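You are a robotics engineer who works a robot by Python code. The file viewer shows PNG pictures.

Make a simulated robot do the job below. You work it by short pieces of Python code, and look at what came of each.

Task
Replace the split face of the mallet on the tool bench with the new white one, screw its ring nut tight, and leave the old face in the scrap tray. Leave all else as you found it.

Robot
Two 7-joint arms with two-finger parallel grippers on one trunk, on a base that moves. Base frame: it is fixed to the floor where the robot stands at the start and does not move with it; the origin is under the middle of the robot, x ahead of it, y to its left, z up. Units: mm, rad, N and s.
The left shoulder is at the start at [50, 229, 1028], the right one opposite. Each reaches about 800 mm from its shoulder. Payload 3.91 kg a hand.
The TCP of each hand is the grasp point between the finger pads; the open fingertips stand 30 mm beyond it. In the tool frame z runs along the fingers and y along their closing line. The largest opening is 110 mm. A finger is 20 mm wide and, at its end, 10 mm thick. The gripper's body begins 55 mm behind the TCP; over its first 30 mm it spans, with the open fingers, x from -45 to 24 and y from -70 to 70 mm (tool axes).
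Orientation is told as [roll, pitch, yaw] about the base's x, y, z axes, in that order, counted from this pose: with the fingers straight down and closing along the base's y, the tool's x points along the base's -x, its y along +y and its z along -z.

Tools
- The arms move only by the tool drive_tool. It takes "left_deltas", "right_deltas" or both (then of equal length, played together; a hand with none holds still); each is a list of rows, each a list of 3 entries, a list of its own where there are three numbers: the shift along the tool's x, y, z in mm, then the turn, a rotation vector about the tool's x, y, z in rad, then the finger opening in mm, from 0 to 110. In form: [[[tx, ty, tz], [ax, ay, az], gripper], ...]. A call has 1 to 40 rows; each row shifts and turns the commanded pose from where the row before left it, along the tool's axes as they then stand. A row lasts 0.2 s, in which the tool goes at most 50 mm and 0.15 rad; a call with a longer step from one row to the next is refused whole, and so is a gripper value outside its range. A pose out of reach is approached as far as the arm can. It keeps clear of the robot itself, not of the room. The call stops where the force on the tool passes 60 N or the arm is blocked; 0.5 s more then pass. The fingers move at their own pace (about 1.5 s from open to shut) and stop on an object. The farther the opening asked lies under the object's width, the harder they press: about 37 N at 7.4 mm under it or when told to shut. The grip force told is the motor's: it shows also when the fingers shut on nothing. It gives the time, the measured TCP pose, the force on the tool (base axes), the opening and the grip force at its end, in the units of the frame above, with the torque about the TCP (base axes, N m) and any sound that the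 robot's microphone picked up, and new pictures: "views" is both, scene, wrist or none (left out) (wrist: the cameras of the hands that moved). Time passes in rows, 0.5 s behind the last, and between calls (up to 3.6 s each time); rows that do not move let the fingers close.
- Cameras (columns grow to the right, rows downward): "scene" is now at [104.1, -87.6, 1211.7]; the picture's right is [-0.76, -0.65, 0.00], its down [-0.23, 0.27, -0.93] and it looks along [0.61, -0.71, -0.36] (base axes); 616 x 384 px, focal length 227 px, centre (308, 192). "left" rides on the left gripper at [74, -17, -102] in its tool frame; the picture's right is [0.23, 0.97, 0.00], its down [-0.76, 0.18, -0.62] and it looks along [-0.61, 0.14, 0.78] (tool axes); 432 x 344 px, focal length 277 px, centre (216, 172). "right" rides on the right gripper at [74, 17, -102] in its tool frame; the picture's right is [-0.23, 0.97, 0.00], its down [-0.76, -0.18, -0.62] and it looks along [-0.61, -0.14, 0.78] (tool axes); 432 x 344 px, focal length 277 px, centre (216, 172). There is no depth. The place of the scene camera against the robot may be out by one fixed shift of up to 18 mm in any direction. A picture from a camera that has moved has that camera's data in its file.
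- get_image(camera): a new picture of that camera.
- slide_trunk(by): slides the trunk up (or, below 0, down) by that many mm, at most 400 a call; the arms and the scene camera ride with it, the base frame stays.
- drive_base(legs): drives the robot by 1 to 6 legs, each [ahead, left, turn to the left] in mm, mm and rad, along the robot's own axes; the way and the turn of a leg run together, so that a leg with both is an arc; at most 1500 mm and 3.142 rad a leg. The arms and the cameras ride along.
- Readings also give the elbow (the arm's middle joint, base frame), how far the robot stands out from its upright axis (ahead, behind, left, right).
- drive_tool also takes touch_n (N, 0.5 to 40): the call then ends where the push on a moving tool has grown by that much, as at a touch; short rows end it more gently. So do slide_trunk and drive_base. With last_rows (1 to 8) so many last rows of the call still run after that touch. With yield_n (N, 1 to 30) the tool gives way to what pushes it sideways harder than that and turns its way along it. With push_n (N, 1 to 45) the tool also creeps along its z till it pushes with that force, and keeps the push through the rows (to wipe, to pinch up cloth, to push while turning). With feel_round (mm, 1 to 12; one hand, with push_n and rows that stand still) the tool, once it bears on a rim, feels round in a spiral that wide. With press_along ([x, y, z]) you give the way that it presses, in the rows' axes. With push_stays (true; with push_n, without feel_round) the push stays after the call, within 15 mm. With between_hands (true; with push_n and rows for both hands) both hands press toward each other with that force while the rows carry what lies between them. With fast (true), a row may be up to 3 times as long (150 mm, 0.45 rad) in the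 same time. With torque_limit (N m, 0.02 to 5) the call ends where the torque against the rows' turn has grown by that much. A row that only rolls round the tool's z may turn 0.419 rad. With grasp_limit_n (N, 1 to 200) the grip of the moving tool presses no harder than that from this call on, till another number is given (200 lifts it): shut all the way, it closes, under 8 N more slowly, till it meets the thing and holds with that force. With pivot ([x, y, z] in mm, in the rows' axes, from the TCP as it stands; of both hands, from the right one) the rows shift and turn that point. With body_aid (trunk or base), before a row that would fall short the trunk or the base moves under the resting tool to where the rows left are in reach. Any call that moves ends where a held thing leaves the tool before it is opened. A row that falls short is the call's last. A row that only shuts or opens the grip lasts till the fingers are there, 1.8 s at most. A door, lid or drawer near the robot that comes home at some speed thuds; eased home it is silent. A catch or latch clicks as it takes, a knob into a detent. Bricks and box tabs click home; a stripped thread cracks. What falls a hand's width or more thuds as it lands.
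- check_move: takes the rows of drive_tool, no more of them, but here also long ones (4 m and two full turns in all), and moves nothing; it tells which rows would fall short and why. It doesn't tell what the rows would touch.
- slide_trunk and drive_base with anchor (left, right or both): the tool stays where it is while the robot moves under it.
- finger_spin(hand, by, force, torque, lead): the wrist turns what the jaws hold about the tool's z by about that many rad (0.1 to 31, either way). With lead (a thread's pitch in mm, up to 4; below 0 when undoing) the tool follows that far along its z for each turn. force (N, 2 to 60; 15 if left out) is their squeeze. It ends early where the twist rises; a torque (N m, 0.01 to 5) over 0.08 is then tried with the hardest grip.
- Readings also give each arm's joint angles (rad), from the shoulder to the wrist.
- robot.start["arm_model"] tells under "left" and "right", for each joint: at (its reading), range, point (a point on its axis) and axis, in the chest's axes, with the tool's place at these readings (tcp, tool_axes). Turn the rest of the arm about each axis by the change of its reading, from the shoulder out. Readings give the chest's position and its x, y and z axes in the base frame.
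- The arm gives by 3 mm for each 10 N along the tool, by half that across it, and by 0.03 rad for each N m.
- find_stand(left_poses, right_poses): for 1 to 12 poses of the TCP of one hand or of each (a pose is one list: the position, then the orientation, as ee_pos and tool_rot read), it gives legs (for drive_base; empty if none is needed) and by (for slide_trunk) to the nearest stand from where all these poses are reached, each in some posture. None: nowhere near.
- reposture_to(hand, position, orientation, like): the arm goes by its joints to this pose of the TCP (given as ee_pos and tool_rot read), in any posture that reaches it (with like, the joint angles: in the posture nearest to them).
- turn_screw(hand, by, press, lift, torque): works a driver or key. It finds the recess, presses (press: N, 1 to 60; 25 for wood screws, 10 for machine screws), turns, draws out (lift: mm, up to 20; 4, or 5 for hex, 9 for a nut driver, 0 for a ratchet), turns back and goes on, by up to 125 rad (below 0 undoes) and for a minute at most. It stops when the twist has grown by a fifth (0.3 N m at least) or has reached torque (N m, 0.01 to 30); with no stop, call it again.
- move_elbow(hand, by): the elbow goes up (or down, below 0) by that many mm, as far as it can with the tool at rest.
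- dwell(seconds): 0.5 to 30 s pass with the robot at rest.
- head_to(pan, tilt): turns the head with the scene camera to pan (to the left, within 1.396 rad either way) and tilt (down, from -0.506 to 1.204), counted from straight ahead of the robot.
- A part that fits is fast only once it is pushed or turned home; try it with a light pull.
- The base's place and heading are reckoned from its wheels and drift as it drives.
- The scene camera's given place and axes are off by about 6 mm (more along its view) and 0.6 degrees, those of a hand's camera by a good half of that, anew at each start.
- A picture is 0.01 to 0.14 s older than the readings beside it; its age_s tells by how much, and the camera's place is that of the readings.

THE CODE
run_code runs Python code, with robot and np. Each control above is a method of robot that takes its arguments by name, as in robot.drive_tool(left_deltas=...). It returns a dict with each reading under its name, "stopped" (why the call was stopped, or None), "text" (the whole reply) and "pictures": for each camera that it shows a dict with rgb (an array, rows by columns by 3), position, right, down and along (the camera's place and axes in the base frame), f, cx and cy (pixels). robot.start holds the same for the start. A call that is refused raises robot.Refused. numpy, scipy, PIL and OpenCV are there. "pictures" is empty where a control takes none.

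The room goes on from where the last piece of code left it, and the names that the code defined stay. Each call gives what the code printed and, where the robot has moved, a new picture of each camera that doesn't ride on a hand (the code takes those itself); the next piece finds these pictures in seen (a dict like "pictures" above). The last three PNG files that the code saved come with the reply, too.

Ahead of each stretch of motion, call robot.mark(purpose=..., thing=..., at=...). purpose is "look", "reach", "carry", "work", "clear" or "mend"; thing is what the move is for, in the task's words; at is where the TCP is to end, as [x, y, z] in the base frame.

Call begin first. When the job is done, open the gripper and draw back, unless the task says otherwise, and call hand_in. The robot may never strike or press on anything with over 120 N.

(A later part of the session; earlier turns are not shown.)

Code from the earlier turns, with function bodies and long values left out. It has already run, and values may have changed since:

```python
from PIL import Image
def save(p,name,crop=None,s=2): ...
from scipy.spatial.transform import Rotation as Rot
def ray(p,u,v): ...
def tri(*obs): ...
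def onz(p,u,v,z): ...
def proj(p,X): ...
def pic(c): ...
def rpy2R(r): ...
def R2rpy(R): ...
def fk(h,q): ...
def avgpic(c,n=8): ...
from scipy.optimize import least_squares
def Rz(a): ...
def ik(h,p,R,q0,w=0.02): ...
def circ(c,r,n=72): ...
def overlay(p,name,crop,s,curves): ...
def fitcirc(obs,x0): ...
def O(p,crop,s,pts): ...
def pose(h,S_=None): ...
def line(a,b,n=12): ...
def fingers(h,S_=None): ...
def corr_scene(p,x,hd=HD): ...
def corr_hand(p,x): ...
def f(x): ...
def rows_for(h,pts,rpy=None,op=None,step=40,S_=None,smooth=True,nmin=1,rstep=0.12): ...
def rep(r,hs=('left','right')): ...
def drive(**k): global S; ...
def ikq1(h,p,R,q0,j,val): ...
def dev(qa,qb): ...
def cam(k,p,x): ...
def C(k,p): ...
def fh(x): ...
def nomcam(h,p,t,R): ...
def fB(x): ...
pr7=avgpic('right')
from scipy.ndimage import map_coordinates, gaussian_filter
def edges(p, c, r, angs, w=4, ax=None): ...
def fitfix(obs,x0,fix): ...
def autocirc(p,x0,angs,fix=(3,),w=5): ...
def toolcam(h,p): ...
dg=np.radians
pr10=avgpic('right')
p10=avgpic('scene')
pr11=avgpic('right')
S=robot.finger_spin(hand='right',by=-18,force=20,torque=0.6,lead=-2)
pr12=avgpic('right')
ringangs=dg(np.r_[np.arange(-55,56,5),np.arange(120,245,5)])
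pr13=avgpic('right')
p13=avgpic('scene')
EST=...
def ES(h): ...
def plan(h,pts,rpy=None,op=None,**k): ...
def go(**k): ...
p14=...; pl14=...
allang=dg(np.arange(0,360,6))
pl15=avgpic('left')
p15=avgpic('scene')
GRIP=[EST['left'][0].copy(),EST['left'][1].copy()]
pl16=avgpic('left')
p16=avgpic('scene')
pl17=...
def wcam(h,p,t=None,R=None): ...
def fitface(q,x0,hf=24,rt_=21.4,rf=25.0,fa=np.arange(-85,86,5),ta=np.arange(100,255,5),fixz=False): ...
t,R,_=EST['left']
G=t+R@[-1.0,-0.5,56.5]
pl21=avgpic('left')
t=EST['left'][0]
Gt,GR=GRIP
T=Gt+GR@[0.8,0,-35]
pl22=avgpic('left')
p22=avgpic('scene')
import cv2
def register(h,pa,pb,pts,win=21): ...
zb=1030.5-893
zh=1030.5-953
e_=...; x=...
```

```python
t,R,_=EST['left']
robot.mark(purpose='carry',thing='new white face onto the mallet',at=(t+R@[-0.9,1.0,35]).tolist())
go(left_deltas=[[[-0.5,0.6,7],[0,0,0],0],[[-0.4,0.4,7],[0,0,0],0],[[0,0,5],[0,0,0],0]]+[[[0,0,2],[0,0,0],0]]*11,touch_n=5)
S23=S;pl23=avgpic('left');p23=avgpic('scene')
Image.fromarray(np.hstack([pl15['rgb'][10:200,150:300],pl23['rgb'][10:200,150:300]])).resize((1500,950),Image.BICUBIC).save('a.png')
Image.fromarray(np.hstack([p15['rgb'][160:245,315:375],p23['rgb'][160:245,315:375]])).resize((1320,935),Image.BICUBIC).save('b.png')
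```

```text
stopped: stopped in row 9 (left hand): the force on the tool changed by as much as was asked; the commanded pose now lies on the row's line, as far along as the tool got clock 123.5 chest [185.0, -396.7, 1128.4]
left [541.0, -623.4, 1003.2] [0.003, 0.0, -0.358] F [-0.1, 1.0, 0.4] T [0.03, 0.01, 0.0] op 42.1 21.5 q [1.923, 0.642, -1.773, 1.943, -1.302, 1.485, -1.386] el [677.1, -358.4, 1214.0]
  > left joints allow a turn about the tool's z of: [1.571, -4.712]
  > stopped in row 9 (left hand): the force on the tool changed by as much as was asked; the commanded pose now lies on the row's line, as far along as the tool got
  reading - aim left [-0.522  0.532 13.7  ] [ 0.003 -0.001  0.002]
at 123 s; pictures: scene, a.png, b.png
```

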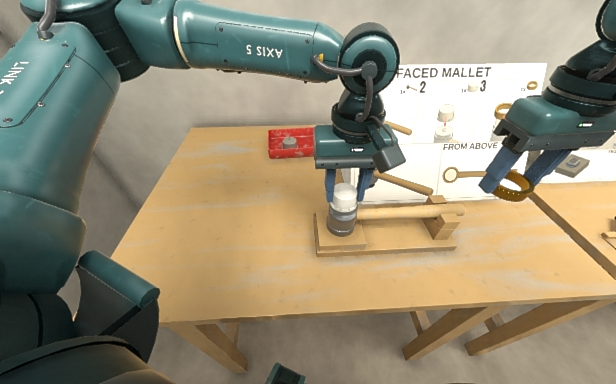

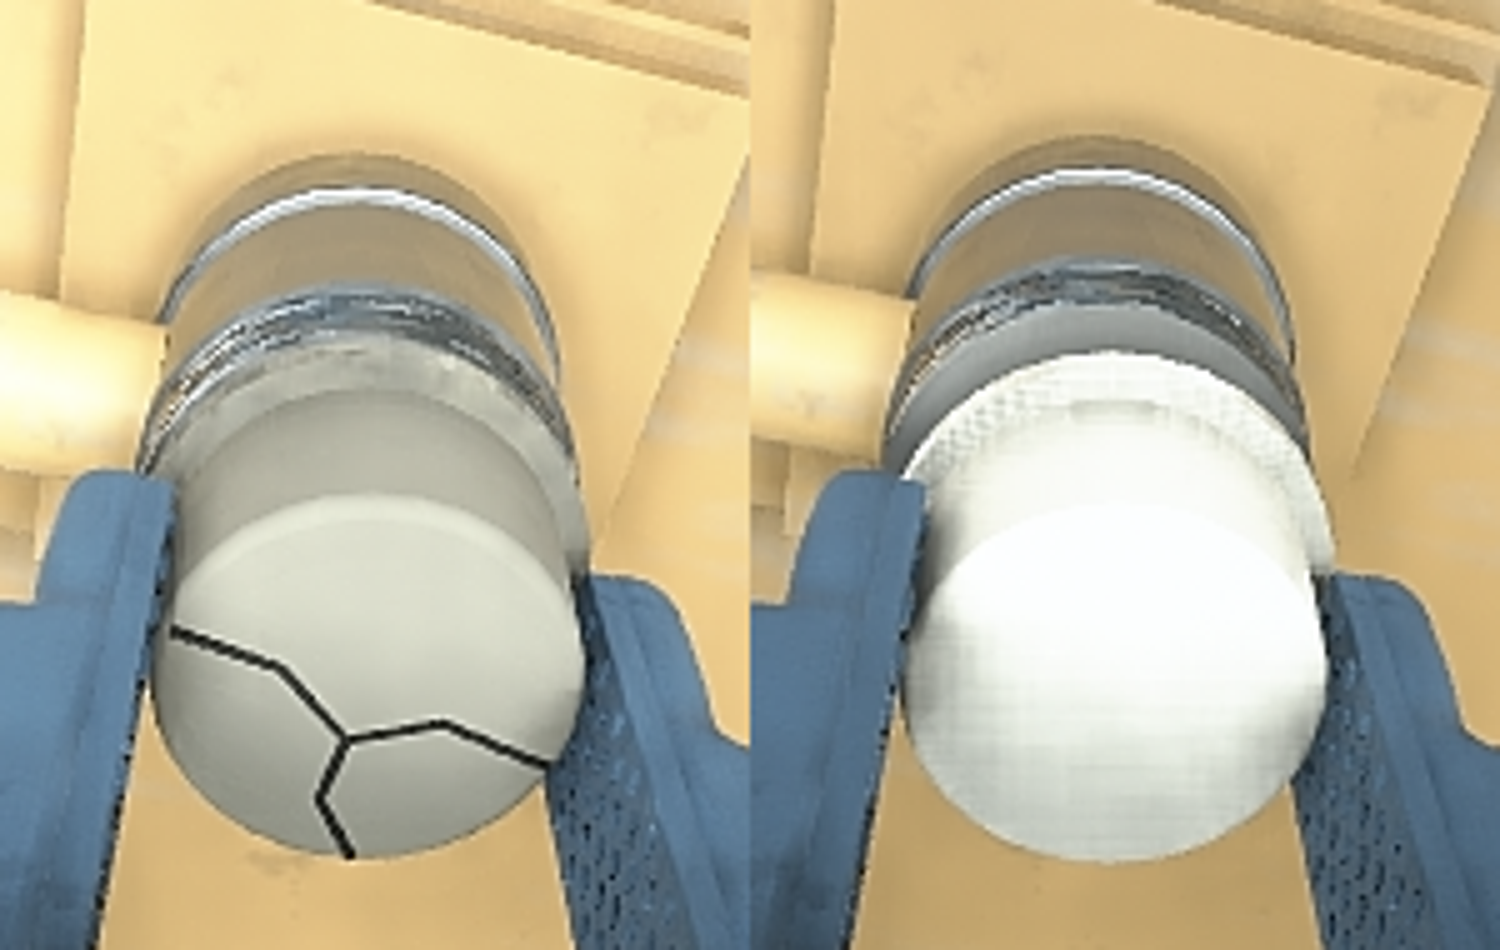

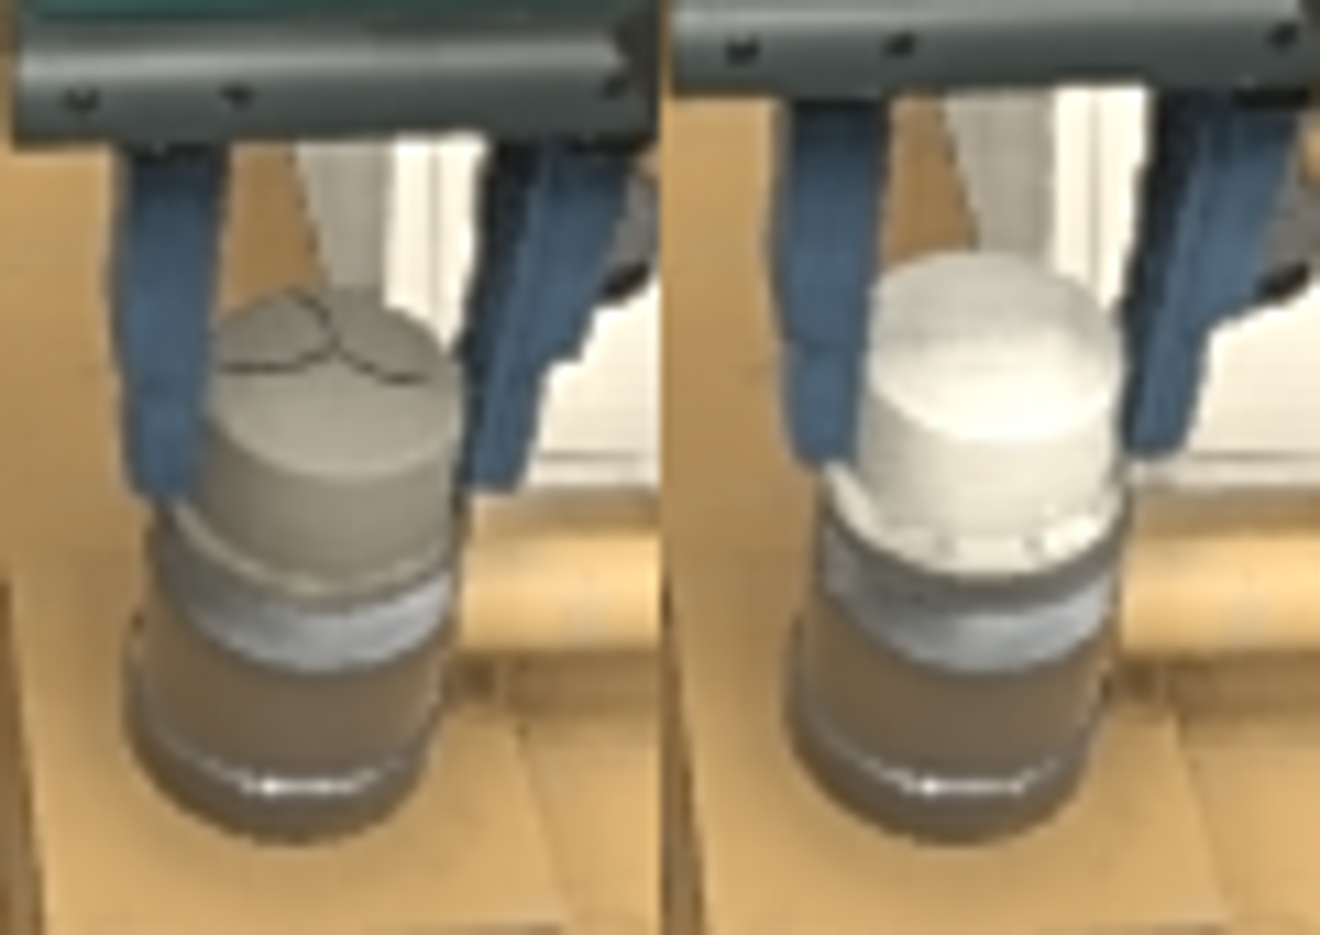

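```python
def register(h,pa,pb,pts,x0=(0,0,0),rot=4,sig=0.8):
    ga=cv2.GaussianBlur(pa['rgb'].astype(float),(0,0),sig);gb=cv2.GaussianBlur(pb['rgb'].astype(float),(0,0),sig)
    q=toolcam(h,pa);items=[]
    nz=lambda a:((a-a.mean(0))/(a-a.mean(0)).std()).ravel()
    for (u0,v0,u1,v1),z in pts:
        U,V=np.meshgrid(np.arange(u0,u1)+.5,np.arange(v0,v1)+.5);X=np.array([onz(q,u,v,z) for u,v in zip(U.ravel(),V.ravel())]);items.append((X,nz(ga[v0:v1,u0:u1].reshape(-1,3))))
    def f(x):
        res=[]
        for X,a in items:
            uv=proj(q,Rot.from_rotvec(x[3:]/1000).apply(X)+x[:3]);g=np.stack([map_coordinates(gb[...,j],[uv[:,1]-.5,uv[:,0]-.5],order=1,mode='nearest') for j in range(3)],1);res.append(nz(g)-a)
        return np.concatenate(res+[x[3:]/rot])
    s=least_squares(f,np.r_[x0,0,0,0]+1e-3);return s.x,np.sqrt(np.mean(s.fun**2))
P15=[((190,62,255,73),995.5-945),((250,10,300,34),995.5-893),((152,104,166,125),995.5-893),((150,62,180,104),995.5-930),((190,38,255,58),995.5-905)]
for rot in (4,0.5):
    x,e_=register('left',pl15,pl23,P15,(0,0,8),rot);print(x,e_,Rot.from_rotvec(x[3:]/1000).apply([0,0,35])+x[:3]-[0,0,35])
    x,e_=register('left',pl15,pl16,P15,(0,0,35),rot);print(x,e_,Rot.from_rotvec(x[3:]/1000).apply([0,0,35])+x[:3]-[0,0,35])
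for p in (pl17,pl21,pl23):
    q=toolcam('left',p)
    print('flange',autocirc(q,[0,0,38.8,25.7],dg(np.arange(-60,80,4)),w=2,fix=(2,3)),'base',autocirc(q,[0,0,36,21.4],dg(np.arange(-60,70,4)),w=2,fix=(2,3)),'top',autocirc(q,[0,0,12.7,21.2],dg(np.arange(110,245,4)),w=3,fix=(2,3)))
```

```text
[ -0.835  -2.113   9.92  -13.531   4.462  -3.586] 0.377955420703578 [-0.678 -1.64   9.916]
[ 0.331 -0.653 36.4   -7.331  4.786 -6.007] 0.5158949364171184 [ 0.499 -0.397 36.399]
[-0.421 -1.22   9.385 -1.263  0.913 -0.988] 0.3858446713203608 [-0.389 -1.176  9.385]
[ 0.804 -0.245 35.348 -0.809  1.57  -1.493] 0.5227510521288172 [ 0.859 -0.217 35.348]
flange (array([ 0.608, -0.25 , 38.8  , 25.7  ]), 0.053, 35) base (array([ 0.751,  0.701, 36.   , 21.4  ]), 0.164, 27) top (array([-0.194, -0.063, 12.7  , 21.2  ]), 0.088, 34)
flange (array([-2.019,  0.07 , 38.8  , 25.7  ]), 0.062, 35) base (array([-0.022, -0.31 , 36.   , 21.4  ]), 0.102, 30) top (array([-0.455, -0.249, 12.7  , 21.2  ]), 0.081, 34)
flange (array([-0.805, -0.584, 38.8  , 25.7  ]), 0.079, 34) base (array([-0.08 , -0.209, 36.   , 21.4  ]), 0.113, 26) top (array([-0.505, -0.381, 12.7  , 21.2  ]), 0.109, 34)
at 123 s; pictures: none, as the robot has not moved
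```

```python
robot.mark(purpose='work',thing='new white face onto the peg',at=[540.3,-624.5,995])
go(left_deltas=[[[0.3,-1.3,0],[0,0,0],0]]+[[[0,0,1.5],[0,0,0],0]]*9,touch_n=7)
S24=S;pl24=avgpic('left');p24=avgpic('scene')
Image.fromarray(np.hstack([pl15['rgb'][10:200,150:300],pl24['rgb'][10:200,150:300]])).resize((1500,950),Image.BICUBIC).save('a.png')
Image.fromarray(np.hstack([p15['rgb'][160:245,315:375],p24['rgb'][160:245,315:375]])).resize((1320,935),Image.BICUBIC).save('b.png')
x,e_=register('left',pl15,pl24,P15,(0,0,S['left_ee_pos'][2]-995),1);print(x,e_)
```

```text
stopped: stopped in row 9 (left hand): the force on the tool changed by as much as was asked; the commanded pose now lies on the row's line, as far along as the tool got clock 125.8 chest [184.8, -396.6, 1128.4]
left [539.2, -625.3, 996.6] [0.005, 0.007, -0.36] F [-1.4, 0.8, 0.5] T [0.1, 0.08, 0.0] op 42.1 21.2 q [1.908, 0.635, -1.777, 1.937, -1.312, 1.477, -1.386] el [679.7, -358.9, 1213.0]
  > left joints allow a turn about the tool's z of: [1.571, -4.712]
  > stopped in row 9 (left hand): the force on the tool changed by as much as was asked; the commanded pose now lies on the row's line, as far along as the tool got
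  reading - aim left [-1.078 -0.825  6.904] [ 0.004  0.006 -0.002]
[-0.818  0.073  1.529 -1.455 -4.347 -2.092] 0.3104947994386645
at 126 s; pictures: scene, a.png, b.png
```

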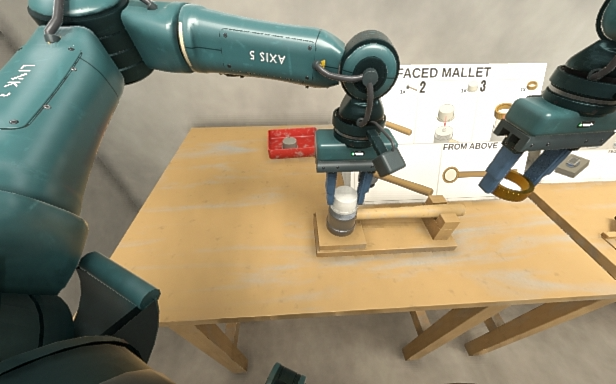

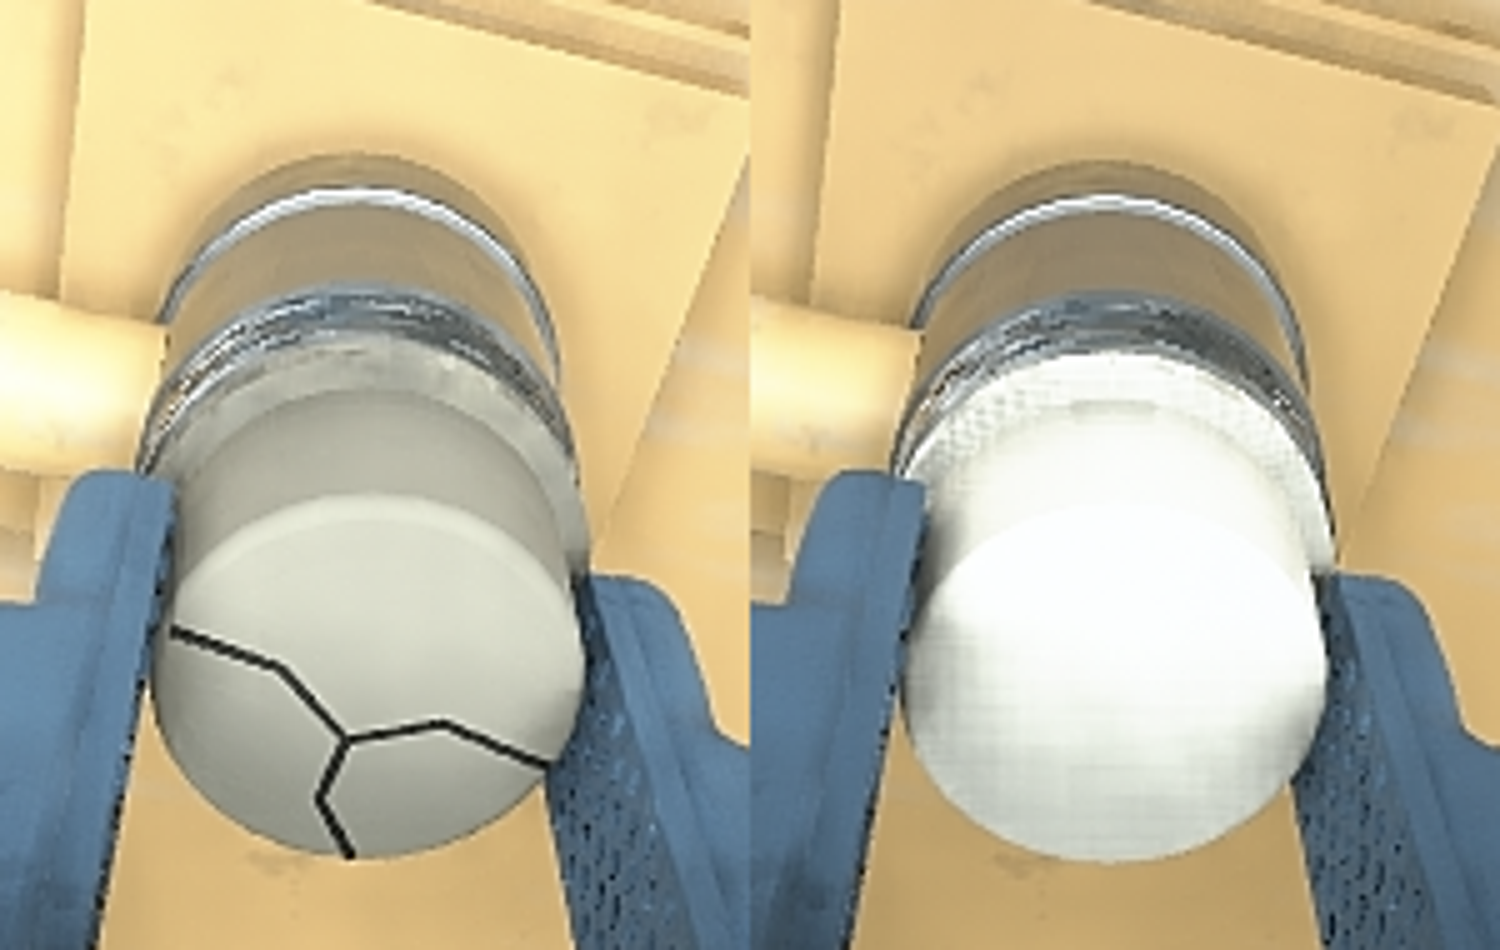

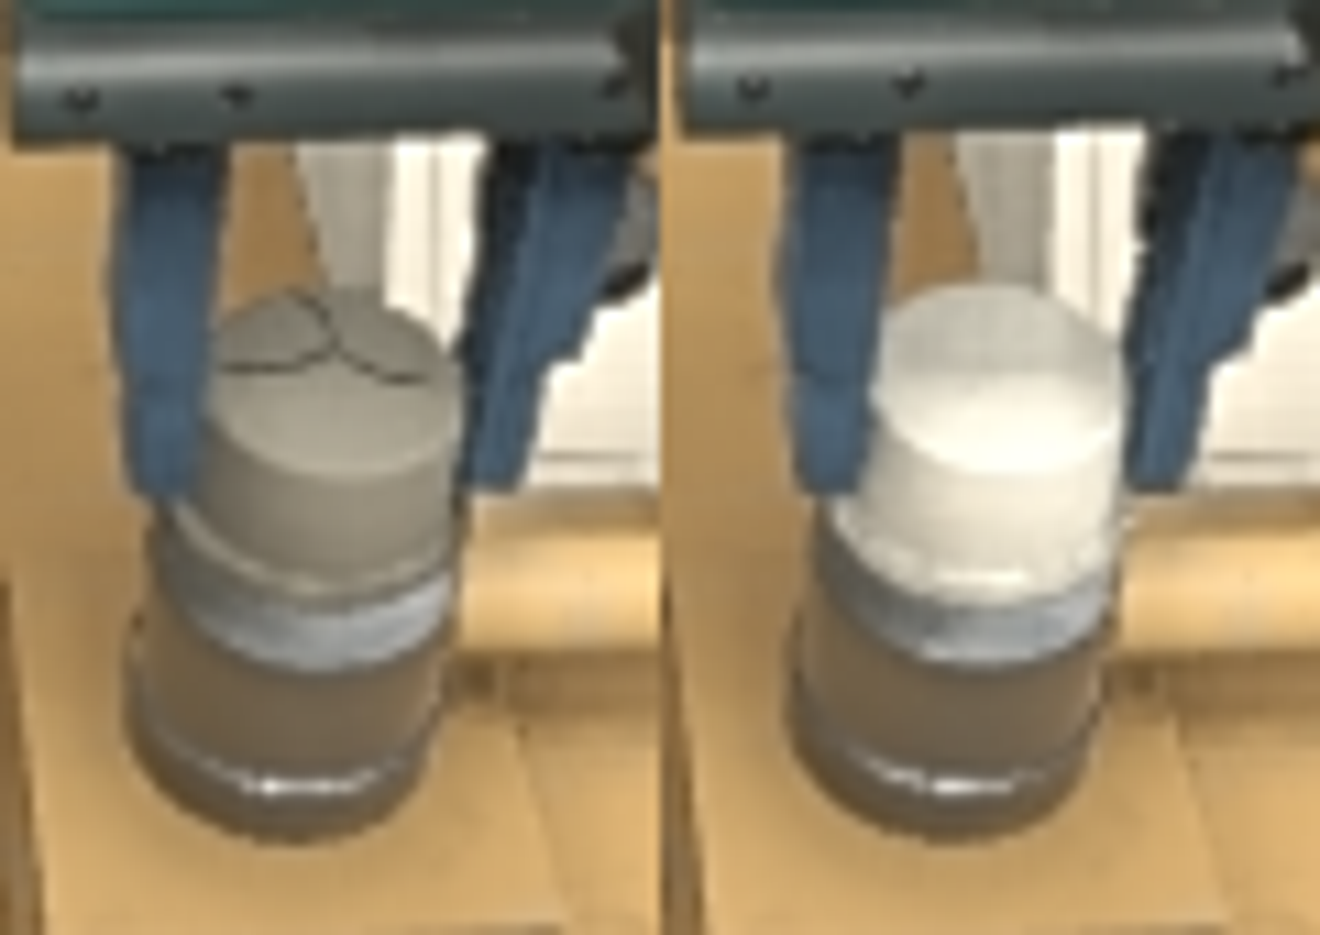

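```python
go(left_deltas=[[[0,0,0],[0,0,0],0]]*3,push_n=10)
t=EST['left'][0]
robot.mark(purpose='clear',thing='new white face',at=[625,-400,1060])
go(left_deltas=[[[0,0,0],[0,0,0],62]]+plan('left',[[t[0],t[1],1050]],None,62,step=22))
S25=S;pl25=avgpic('left');p25=avgpic('scene')
Image.fromarray(np.hstack([pl14['rgb'][10:150,170:270],pl25['rgb'][10:150,170:270]])).resize((1400,980),Image.BICUBIC).save('a.png')
Image.fromarray(np.hstack([p14['rgb'][160:245,315:375],p25['rgb'][160:245,315:375]])).resize((1320,935),Image.BICUBIC).save('b.png')
```

```text
stopped: None clock 126.5 chest [184.6, -396.0, 1128.0]
left [538.9, -625.3, 996.5] [0.005, 0.005, -0.361] F [-2.6, 1.2, 10.9] T [0.29, 0.02, -0.02] op 42.1 20.9 q [1.904, 0.635, -1.777, 1.937, -1.314, 1.478, -1.384] el [682.1, -362.6, 1210.1]
  > left_mean force: [-2.82, 1.42, 6.82]
  > right_mean force: [0.27, 0.21, -0.24]
  > left joints allow a turn about the tool's z of: [1.571, -4.712]
  reading - aim left [-0.3  0.  -0.1] [-0.001 -0.002 -0.001]
stopped: None clock 128.3 chest [184.7, -395.4, 1129.0]
left [541.0, -623.3, 1045.7] [0.006, 0.004, -0.357] F [0.2, 0.0, 0.7] T [0.0, 0.0, 0.03] op 62.5 0.0 q [1.976, 0.632, -1.705, 1.897, -1.223, 1.574, -1.403] el [676.0, -356.3, 1228.6]
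  > left joints allow a turn about the tool's z of: [1.571, -4.887]
  reading - aim left [ 2.1  2.  -4.3] [ 0.001 -0.001  0.004]
at 128 s; pictures: scene, a.png, b.png
```

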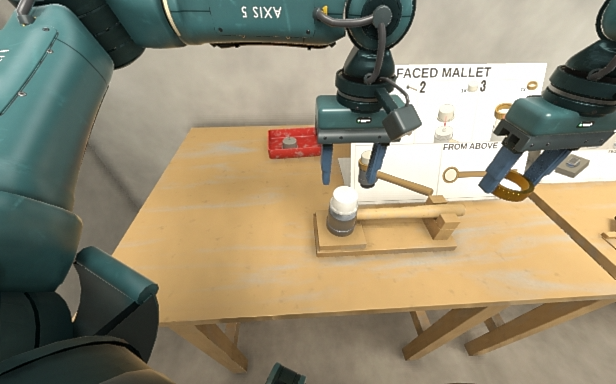

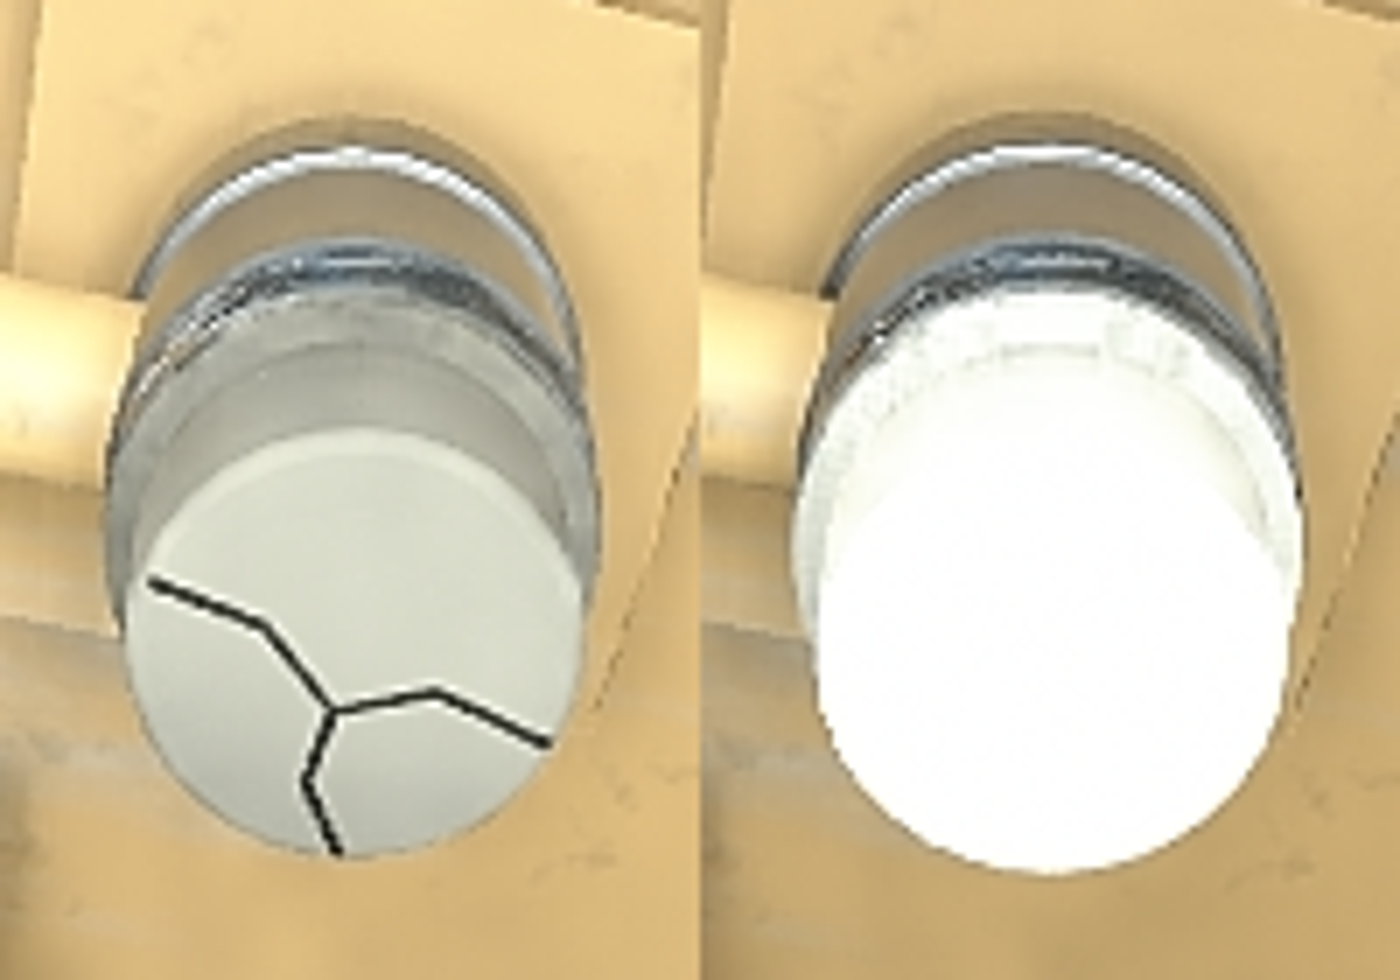

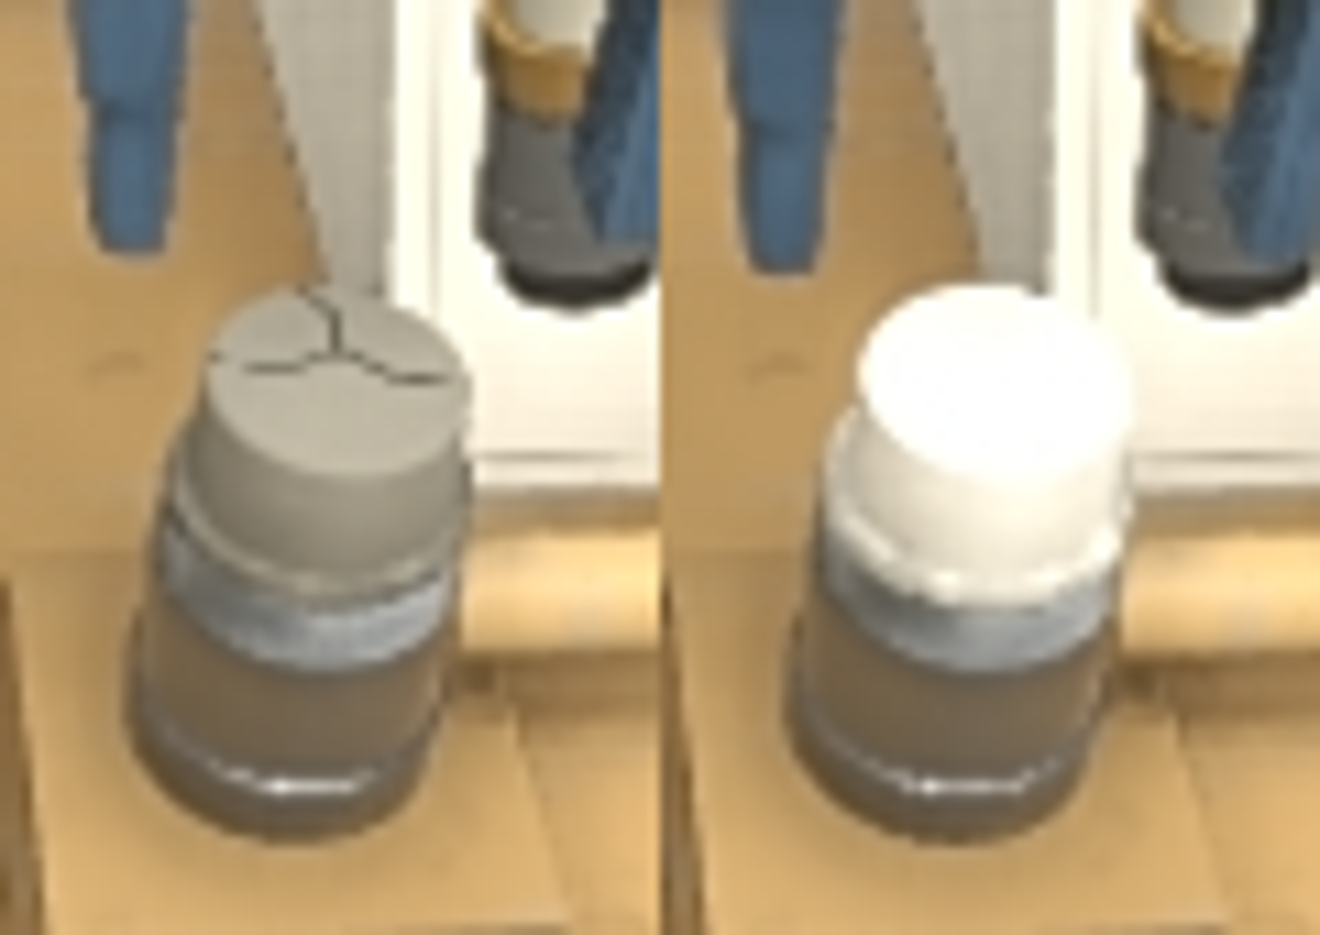

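```python
EST['left']=[*pose('left'),1]
rl=plan('left',[[625,-400,1090]],[0,0,-0.36],70,nmin=9)
rr=plan('right',[[539.9,-624.5,1037.9]],[0.003,-0.001,0.078],0,nmin=9)
t_=robot.check_move(left_deltas=rl,right_deltas=rr)['text'];print(t_)
if 'every row' in t_:
    robot.mark(purpose='carry',thing='ring nut onto the mallet',at=[539.9,-624.5,987])
    go(left_deltas=rl,right_deltas=rr)
    S26=S;pr26=avgpic('right');p26=avgpic('scene')
    Image.fromarray(np.hstack([pr13['rgb'][0:190,150:300],pr26['rgb'][0:190,150:300]])).resize((1500,950),Image.BICUBIC).save('a.png')
    Image.fromarray(np.hstack([p13['rgb'][160:245,315:375],p26['rgb'][160:245,315:375]])).resize((1320,935),Image.BICUBIC).save('b.png')
    print(autocirc(toolcam('right',pr26),[1.2,0.2,12.8,28.8],ringangs,fix=(3,),w=3))
    P13=[((192,16,250,36),1038-905),((190,36,252,46),1038-945),((270,0,298,24),1038-893),((156,84,175,102),1038-893),((150,36,190,80),1038-930)]
    for rot in (4,1):
        x,e_=register('right',pr13,pr26,P13,(0,0,0),rot);print(x,e_,Rot.from_rotvec(x[3:]/1000).apply([0,0,70])+x[:3]-[0,0,70])
```

```text
every row is in reach
stopped: None clock 130.6 chest [186.1, -397.0, 1128.8]
left [625.3, -403.0, 1091.4] [-0.003, -0.006, -0.361] F [0.6, 0.3, -0.3] T [0.02, -0.02, 0.01] op 70.4 0.0 q [2.138, 1.426, -1.576, 2.241, -1.147, 1.941, -1.752] el [658.9, -127.9, 1164.1]
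right [540.5, -624.5, 1034.8] [-0.006, 0.001, 0.081] F [-0.7, -1.0, -1.2] T [0.02, -0.01, 0.0] op 55.8 35.9 q [1.721, -0.119, -1.431, 1.323, -1.461, 1.728, -2.618] el [284.5, -775.0, 1174.6]
  > left joints allow a turn about the tool's z of: [1.222, -4.712]
  > right joints allow a turn about the tool's z of: [5.76, -0.349]
  reading - aim left [ 0.3 -3.   1.4] [-0.005 -0.005 -0.001]
  reading - aim right [ 0.6  0.  -3.1] [-0.009  0.001  0.003]
(array([ 1.31 ,  0.143, 12.67 , 28.8  ]), 0.06, 46)
[ 0.602 -1.63  -2.662 -6.758 -8.533  4.403] 0.3945019785886175 [ 0.004 -1.158 -2.666]
[ 0.17  -1.144 -2.622 -2.979 -4.937  3.531] 0.40120819444953554 [-0.176 -0.936 -2.624]
at 131 s; pictures: scene, a.png, b.png
```

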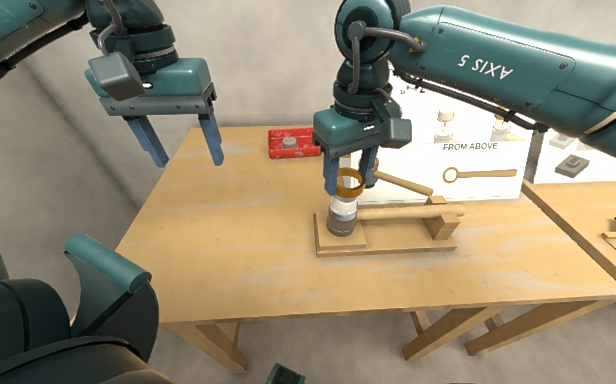

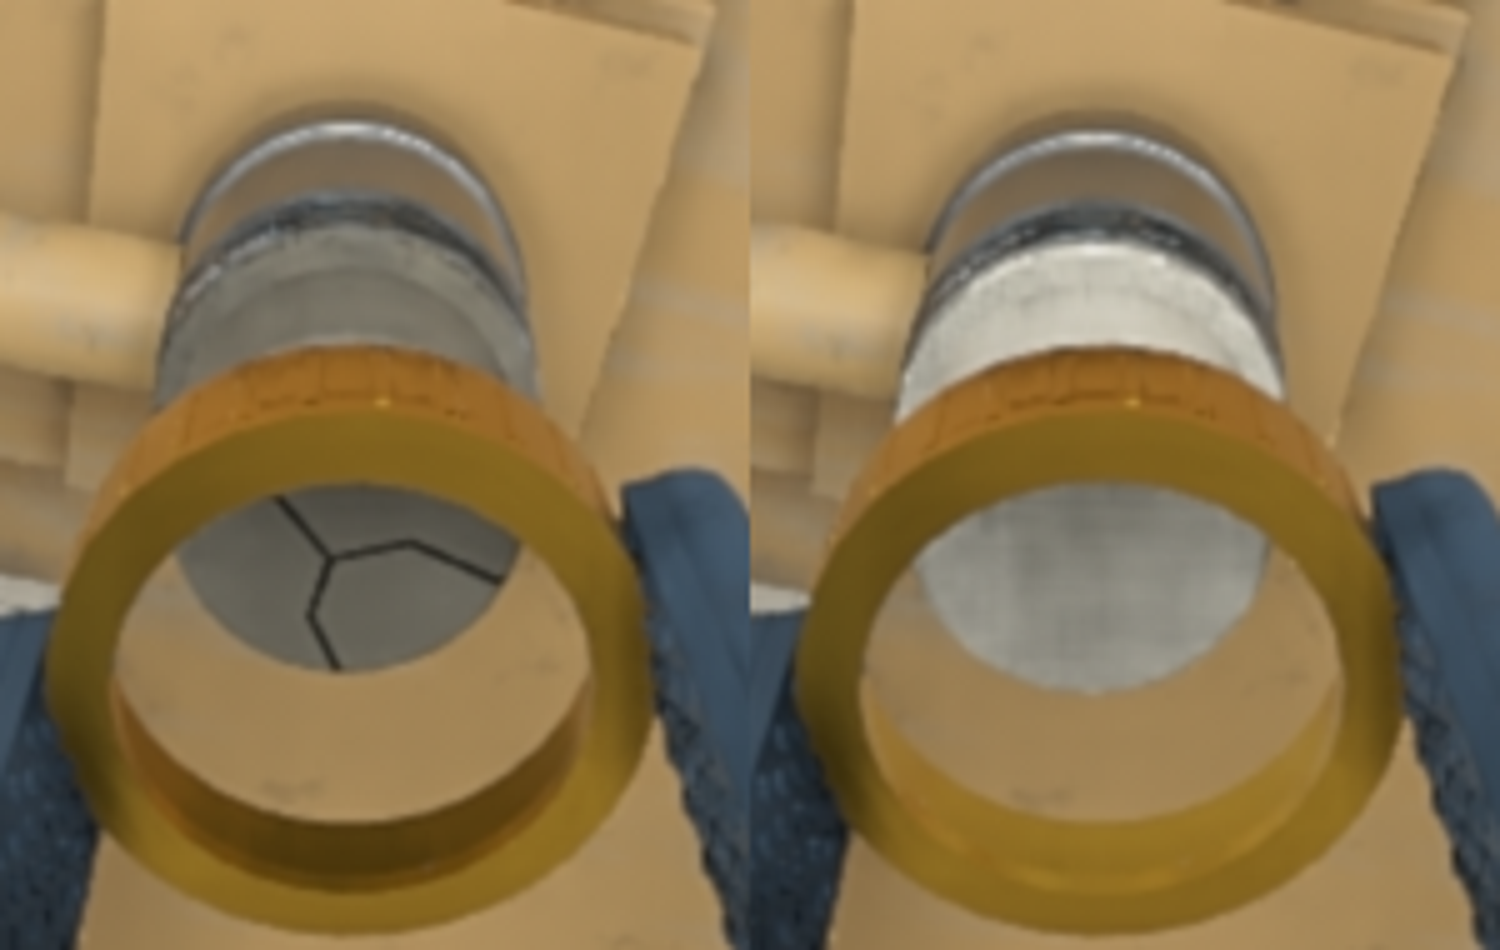

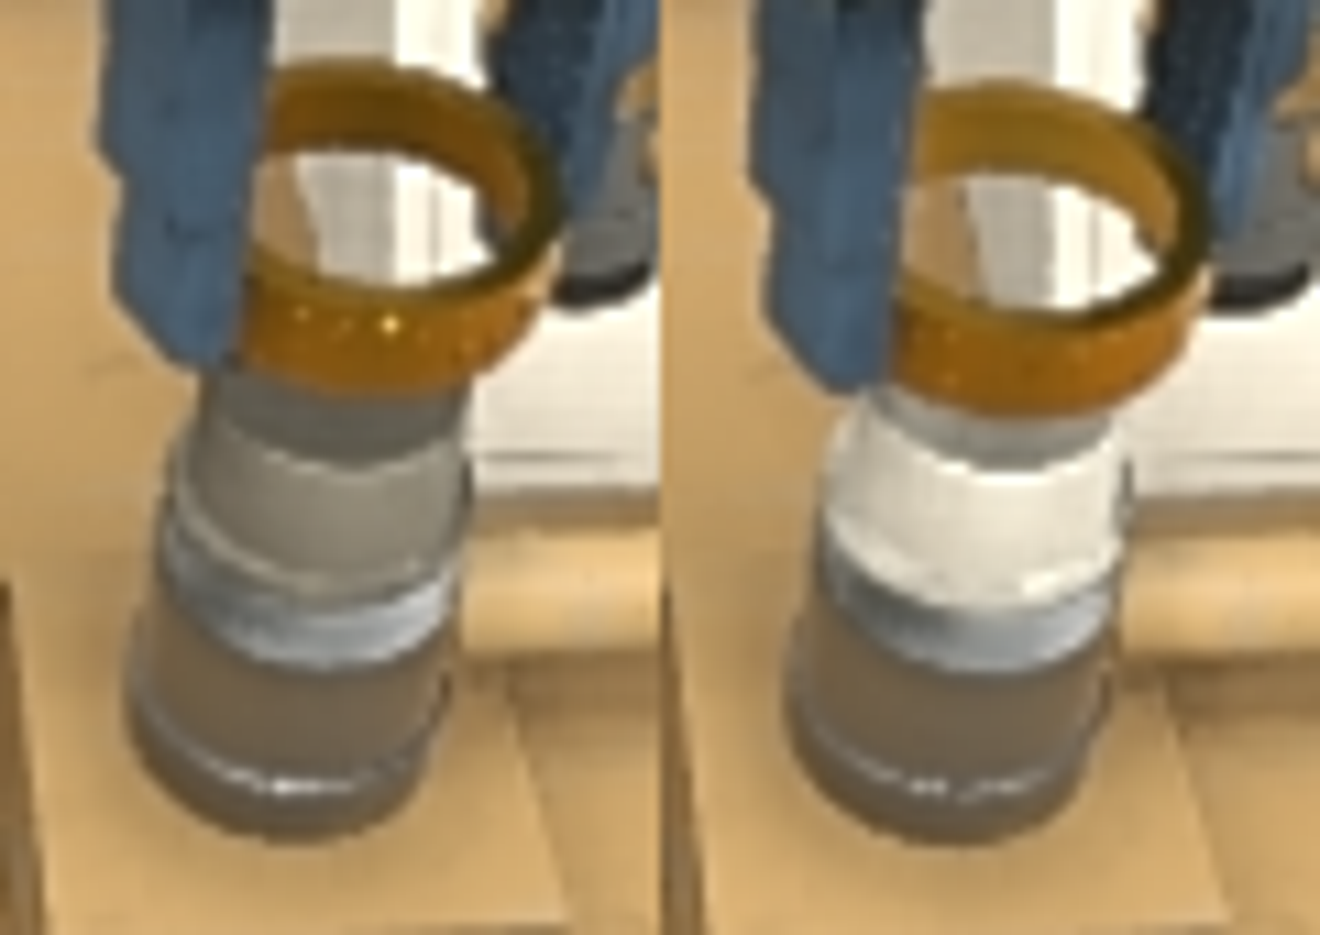

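```python
for p,z in ((pr13,54.5),(pr26,51.7)):
    q=toolcam('right',p);print(autocirc(q,[0,0,z,21.4],dg(np.arange(115,250,4)),w=3,fix=(2,3)),autocirc(q,[0,0,z,21.4],dg(np.arange(115,250,4)),w=3,fix=(3,)))
q=toolcam('right',pr12);print('12',autocirc(q,[0.5,-0.5,6.5,21.4],dg(np.arange(115,250,4)),w=1.5,fix=(2,3)))
q=toolcam('right',pr26);ri=autocirc(q,[1,0.1,13.7,23.5],allang,w=3,fix=(2,));print('inner',ri)
for p,z in ((pr7,-3.8),(pr10,9.34)):
    q=toolcam('right',p);print(autocirc(q,[1,0,z,21.4],dg(np.arange(115,250,4)),w=3,fix=(2,3)))
```

```text
(array([ 2.078,  0.18 , 54.5  , 21.4  ]), 0.061, 34) (array([ 1.829,  0.135, 54.911, 21.4  ]), 0.055, 34)
(array([ 1.34 , -1.094, 51.7  , 21.4  ]), 0.077, 34) (array([ 0.134, -1.331, 53.632, 21.4  ]), 0.078, 34)
12 (array([-0.265, -1.823,  6.5  , 21.4  ]), 0.257, 31)
inner (array([ 0.659,  0.007, 13.7  , 23.017]), 0.058, 60)
(array([ 0.481,  0.122, -3.8  , 21.4  ]), 0.06, 34)
(array([ 1.558,  0.152,  9.34 , 21.4  ]), 0.051, 33)
at 131 s; pictures: none, as the robot has not moved
```

```python
go(right_deltas=[[[0.15,-0.6,7],[0,0,0],0],[[0.15,-0.4,9],[0,0,0],0],[[0,0,8],[0,0,0],0],[[0,0,5],[0,0,0],0]],touch_n=4)
S27=S;pr27=avgpic('right');p27=avgpic('scene');q=toolcam('right',pr27);z=S['right_ee_pos'][2]-983.1
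f27=autocirc(q,[0.9,0,z,21.4],dg(np.arange(125,240,4)),w=3,fix=(2,3));print(f27)
overlay(q,'a.png',(140,20,300,200),5,[circ(f27[0][:3],21.4)])
```

```text
stopped: None clock 132.1 chest [186.1, -397.0, 1128.8]
right [539.2, -625.8, 1007.7] [-0.004, 0.001, 0.082] F [-0.6, 0.8, -0.1] T [0.0, -0.04, 0.01] op 55.8 35.4 q [1.676, -0.105, -1.466, 1.354, -1.492, 1.686, -2.608] el [286.7, -781.0, 1161.1]
  > right joints allow a turn about the tool's z of: [5.934, -0.349]
  reading - aim right [-0.501 -0.369 -1.197] [-0.007  0.001  0.004]
(array([-0.535,  0.849, 24.6  , 21.4  ]), 0.069, 29)
at 132 s; pictures: scene, a.png
```

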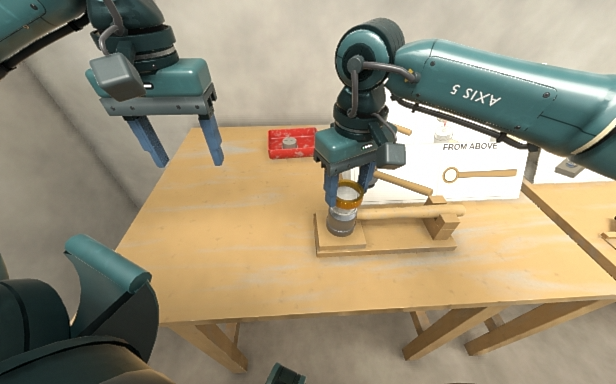

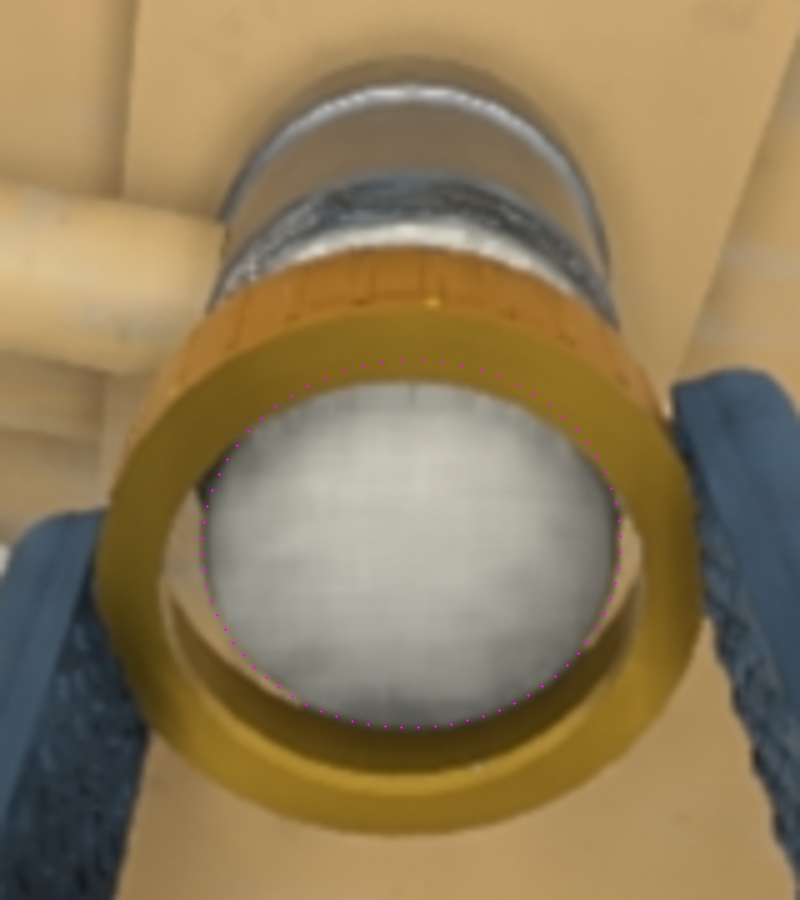

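```python
robot.mark(purpose='carry',thing='ring nut onto the mallet',at=[540,-625,984])
go(right_deltas=[[[-0.6,0.5,4],[0,0,0],0],[[-0.3,0.2,4],[0,0,0],0],[[0,0,4],[0,0,0],0],[[0,0,3],[0,0,0],0]]+[[[0,0,1.5],[0,0,0],0]]*10,touch_n=5)
S28=S;pr28=avgpic('right');p28=avgpic('scene');q=toolcam('right',pr28);z=S['right_ee_pos'][2]-983.1
f28=autocirc(q,[0.9,0,z,21.4],dg(np.arange(100,260,4)),w=3,fix=(2,3));print(f28,autocirc(q,[0.9,0,z,21.4],dg(np.arange(85,275,4)),w=3,fix=(3,)))
Image.fromarray(np.hstack([pr11['rgb'][20:210,145:295],pr28['rgb'][20:210,145:295]])).resize((1500,950),Image.BICUBIC).save('a.png')
Image.fromarray(np.hstack([p10['rgb'][160:245,315:375],p28['rgb'][160:245,315:375]])).resize((1320,935),Image.BICUBIC).save('b.png')
```

```text
stopped: stopped in row 14 (right hand): the force on the tool changed by as much as was asked; the commanded pose now lies on the row's line, as far along as the tool got clock 135.3 chest [186.1, -396.9, 1128.8]
right [541.4, -625.0, 984.1] [-0.002, 0.001, 0.08] F [-0.1, 0.2, 0.1] T [0.13, 0.01, 0.03] op 55.8 35.8 q [1.637, -0.106, -1.499, 1.36, -1.522, 1.649, -2.608] el [283.8, -780.0, 1151.7]
  > right joints allow a turn about the tool's z of: [5.585, -0.349]
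  > stopped in row 14 (right hand): the force on the tool changed by as much as was asked; the commanded pose now lies on the row's line, as far along as the tool got
  reading - aim right [ 0.833 -0.429  5.2  ] [-0.005  0.002  0.002]
(array([ 0.627, -0.185,  1.   , 21.4  ]), 0.078, 40) (array([-1.027, -0.424,  2.76 , 21.4  ]), 0.066, 48)
at 135 s; pictures: scene, a.png, b.png
```

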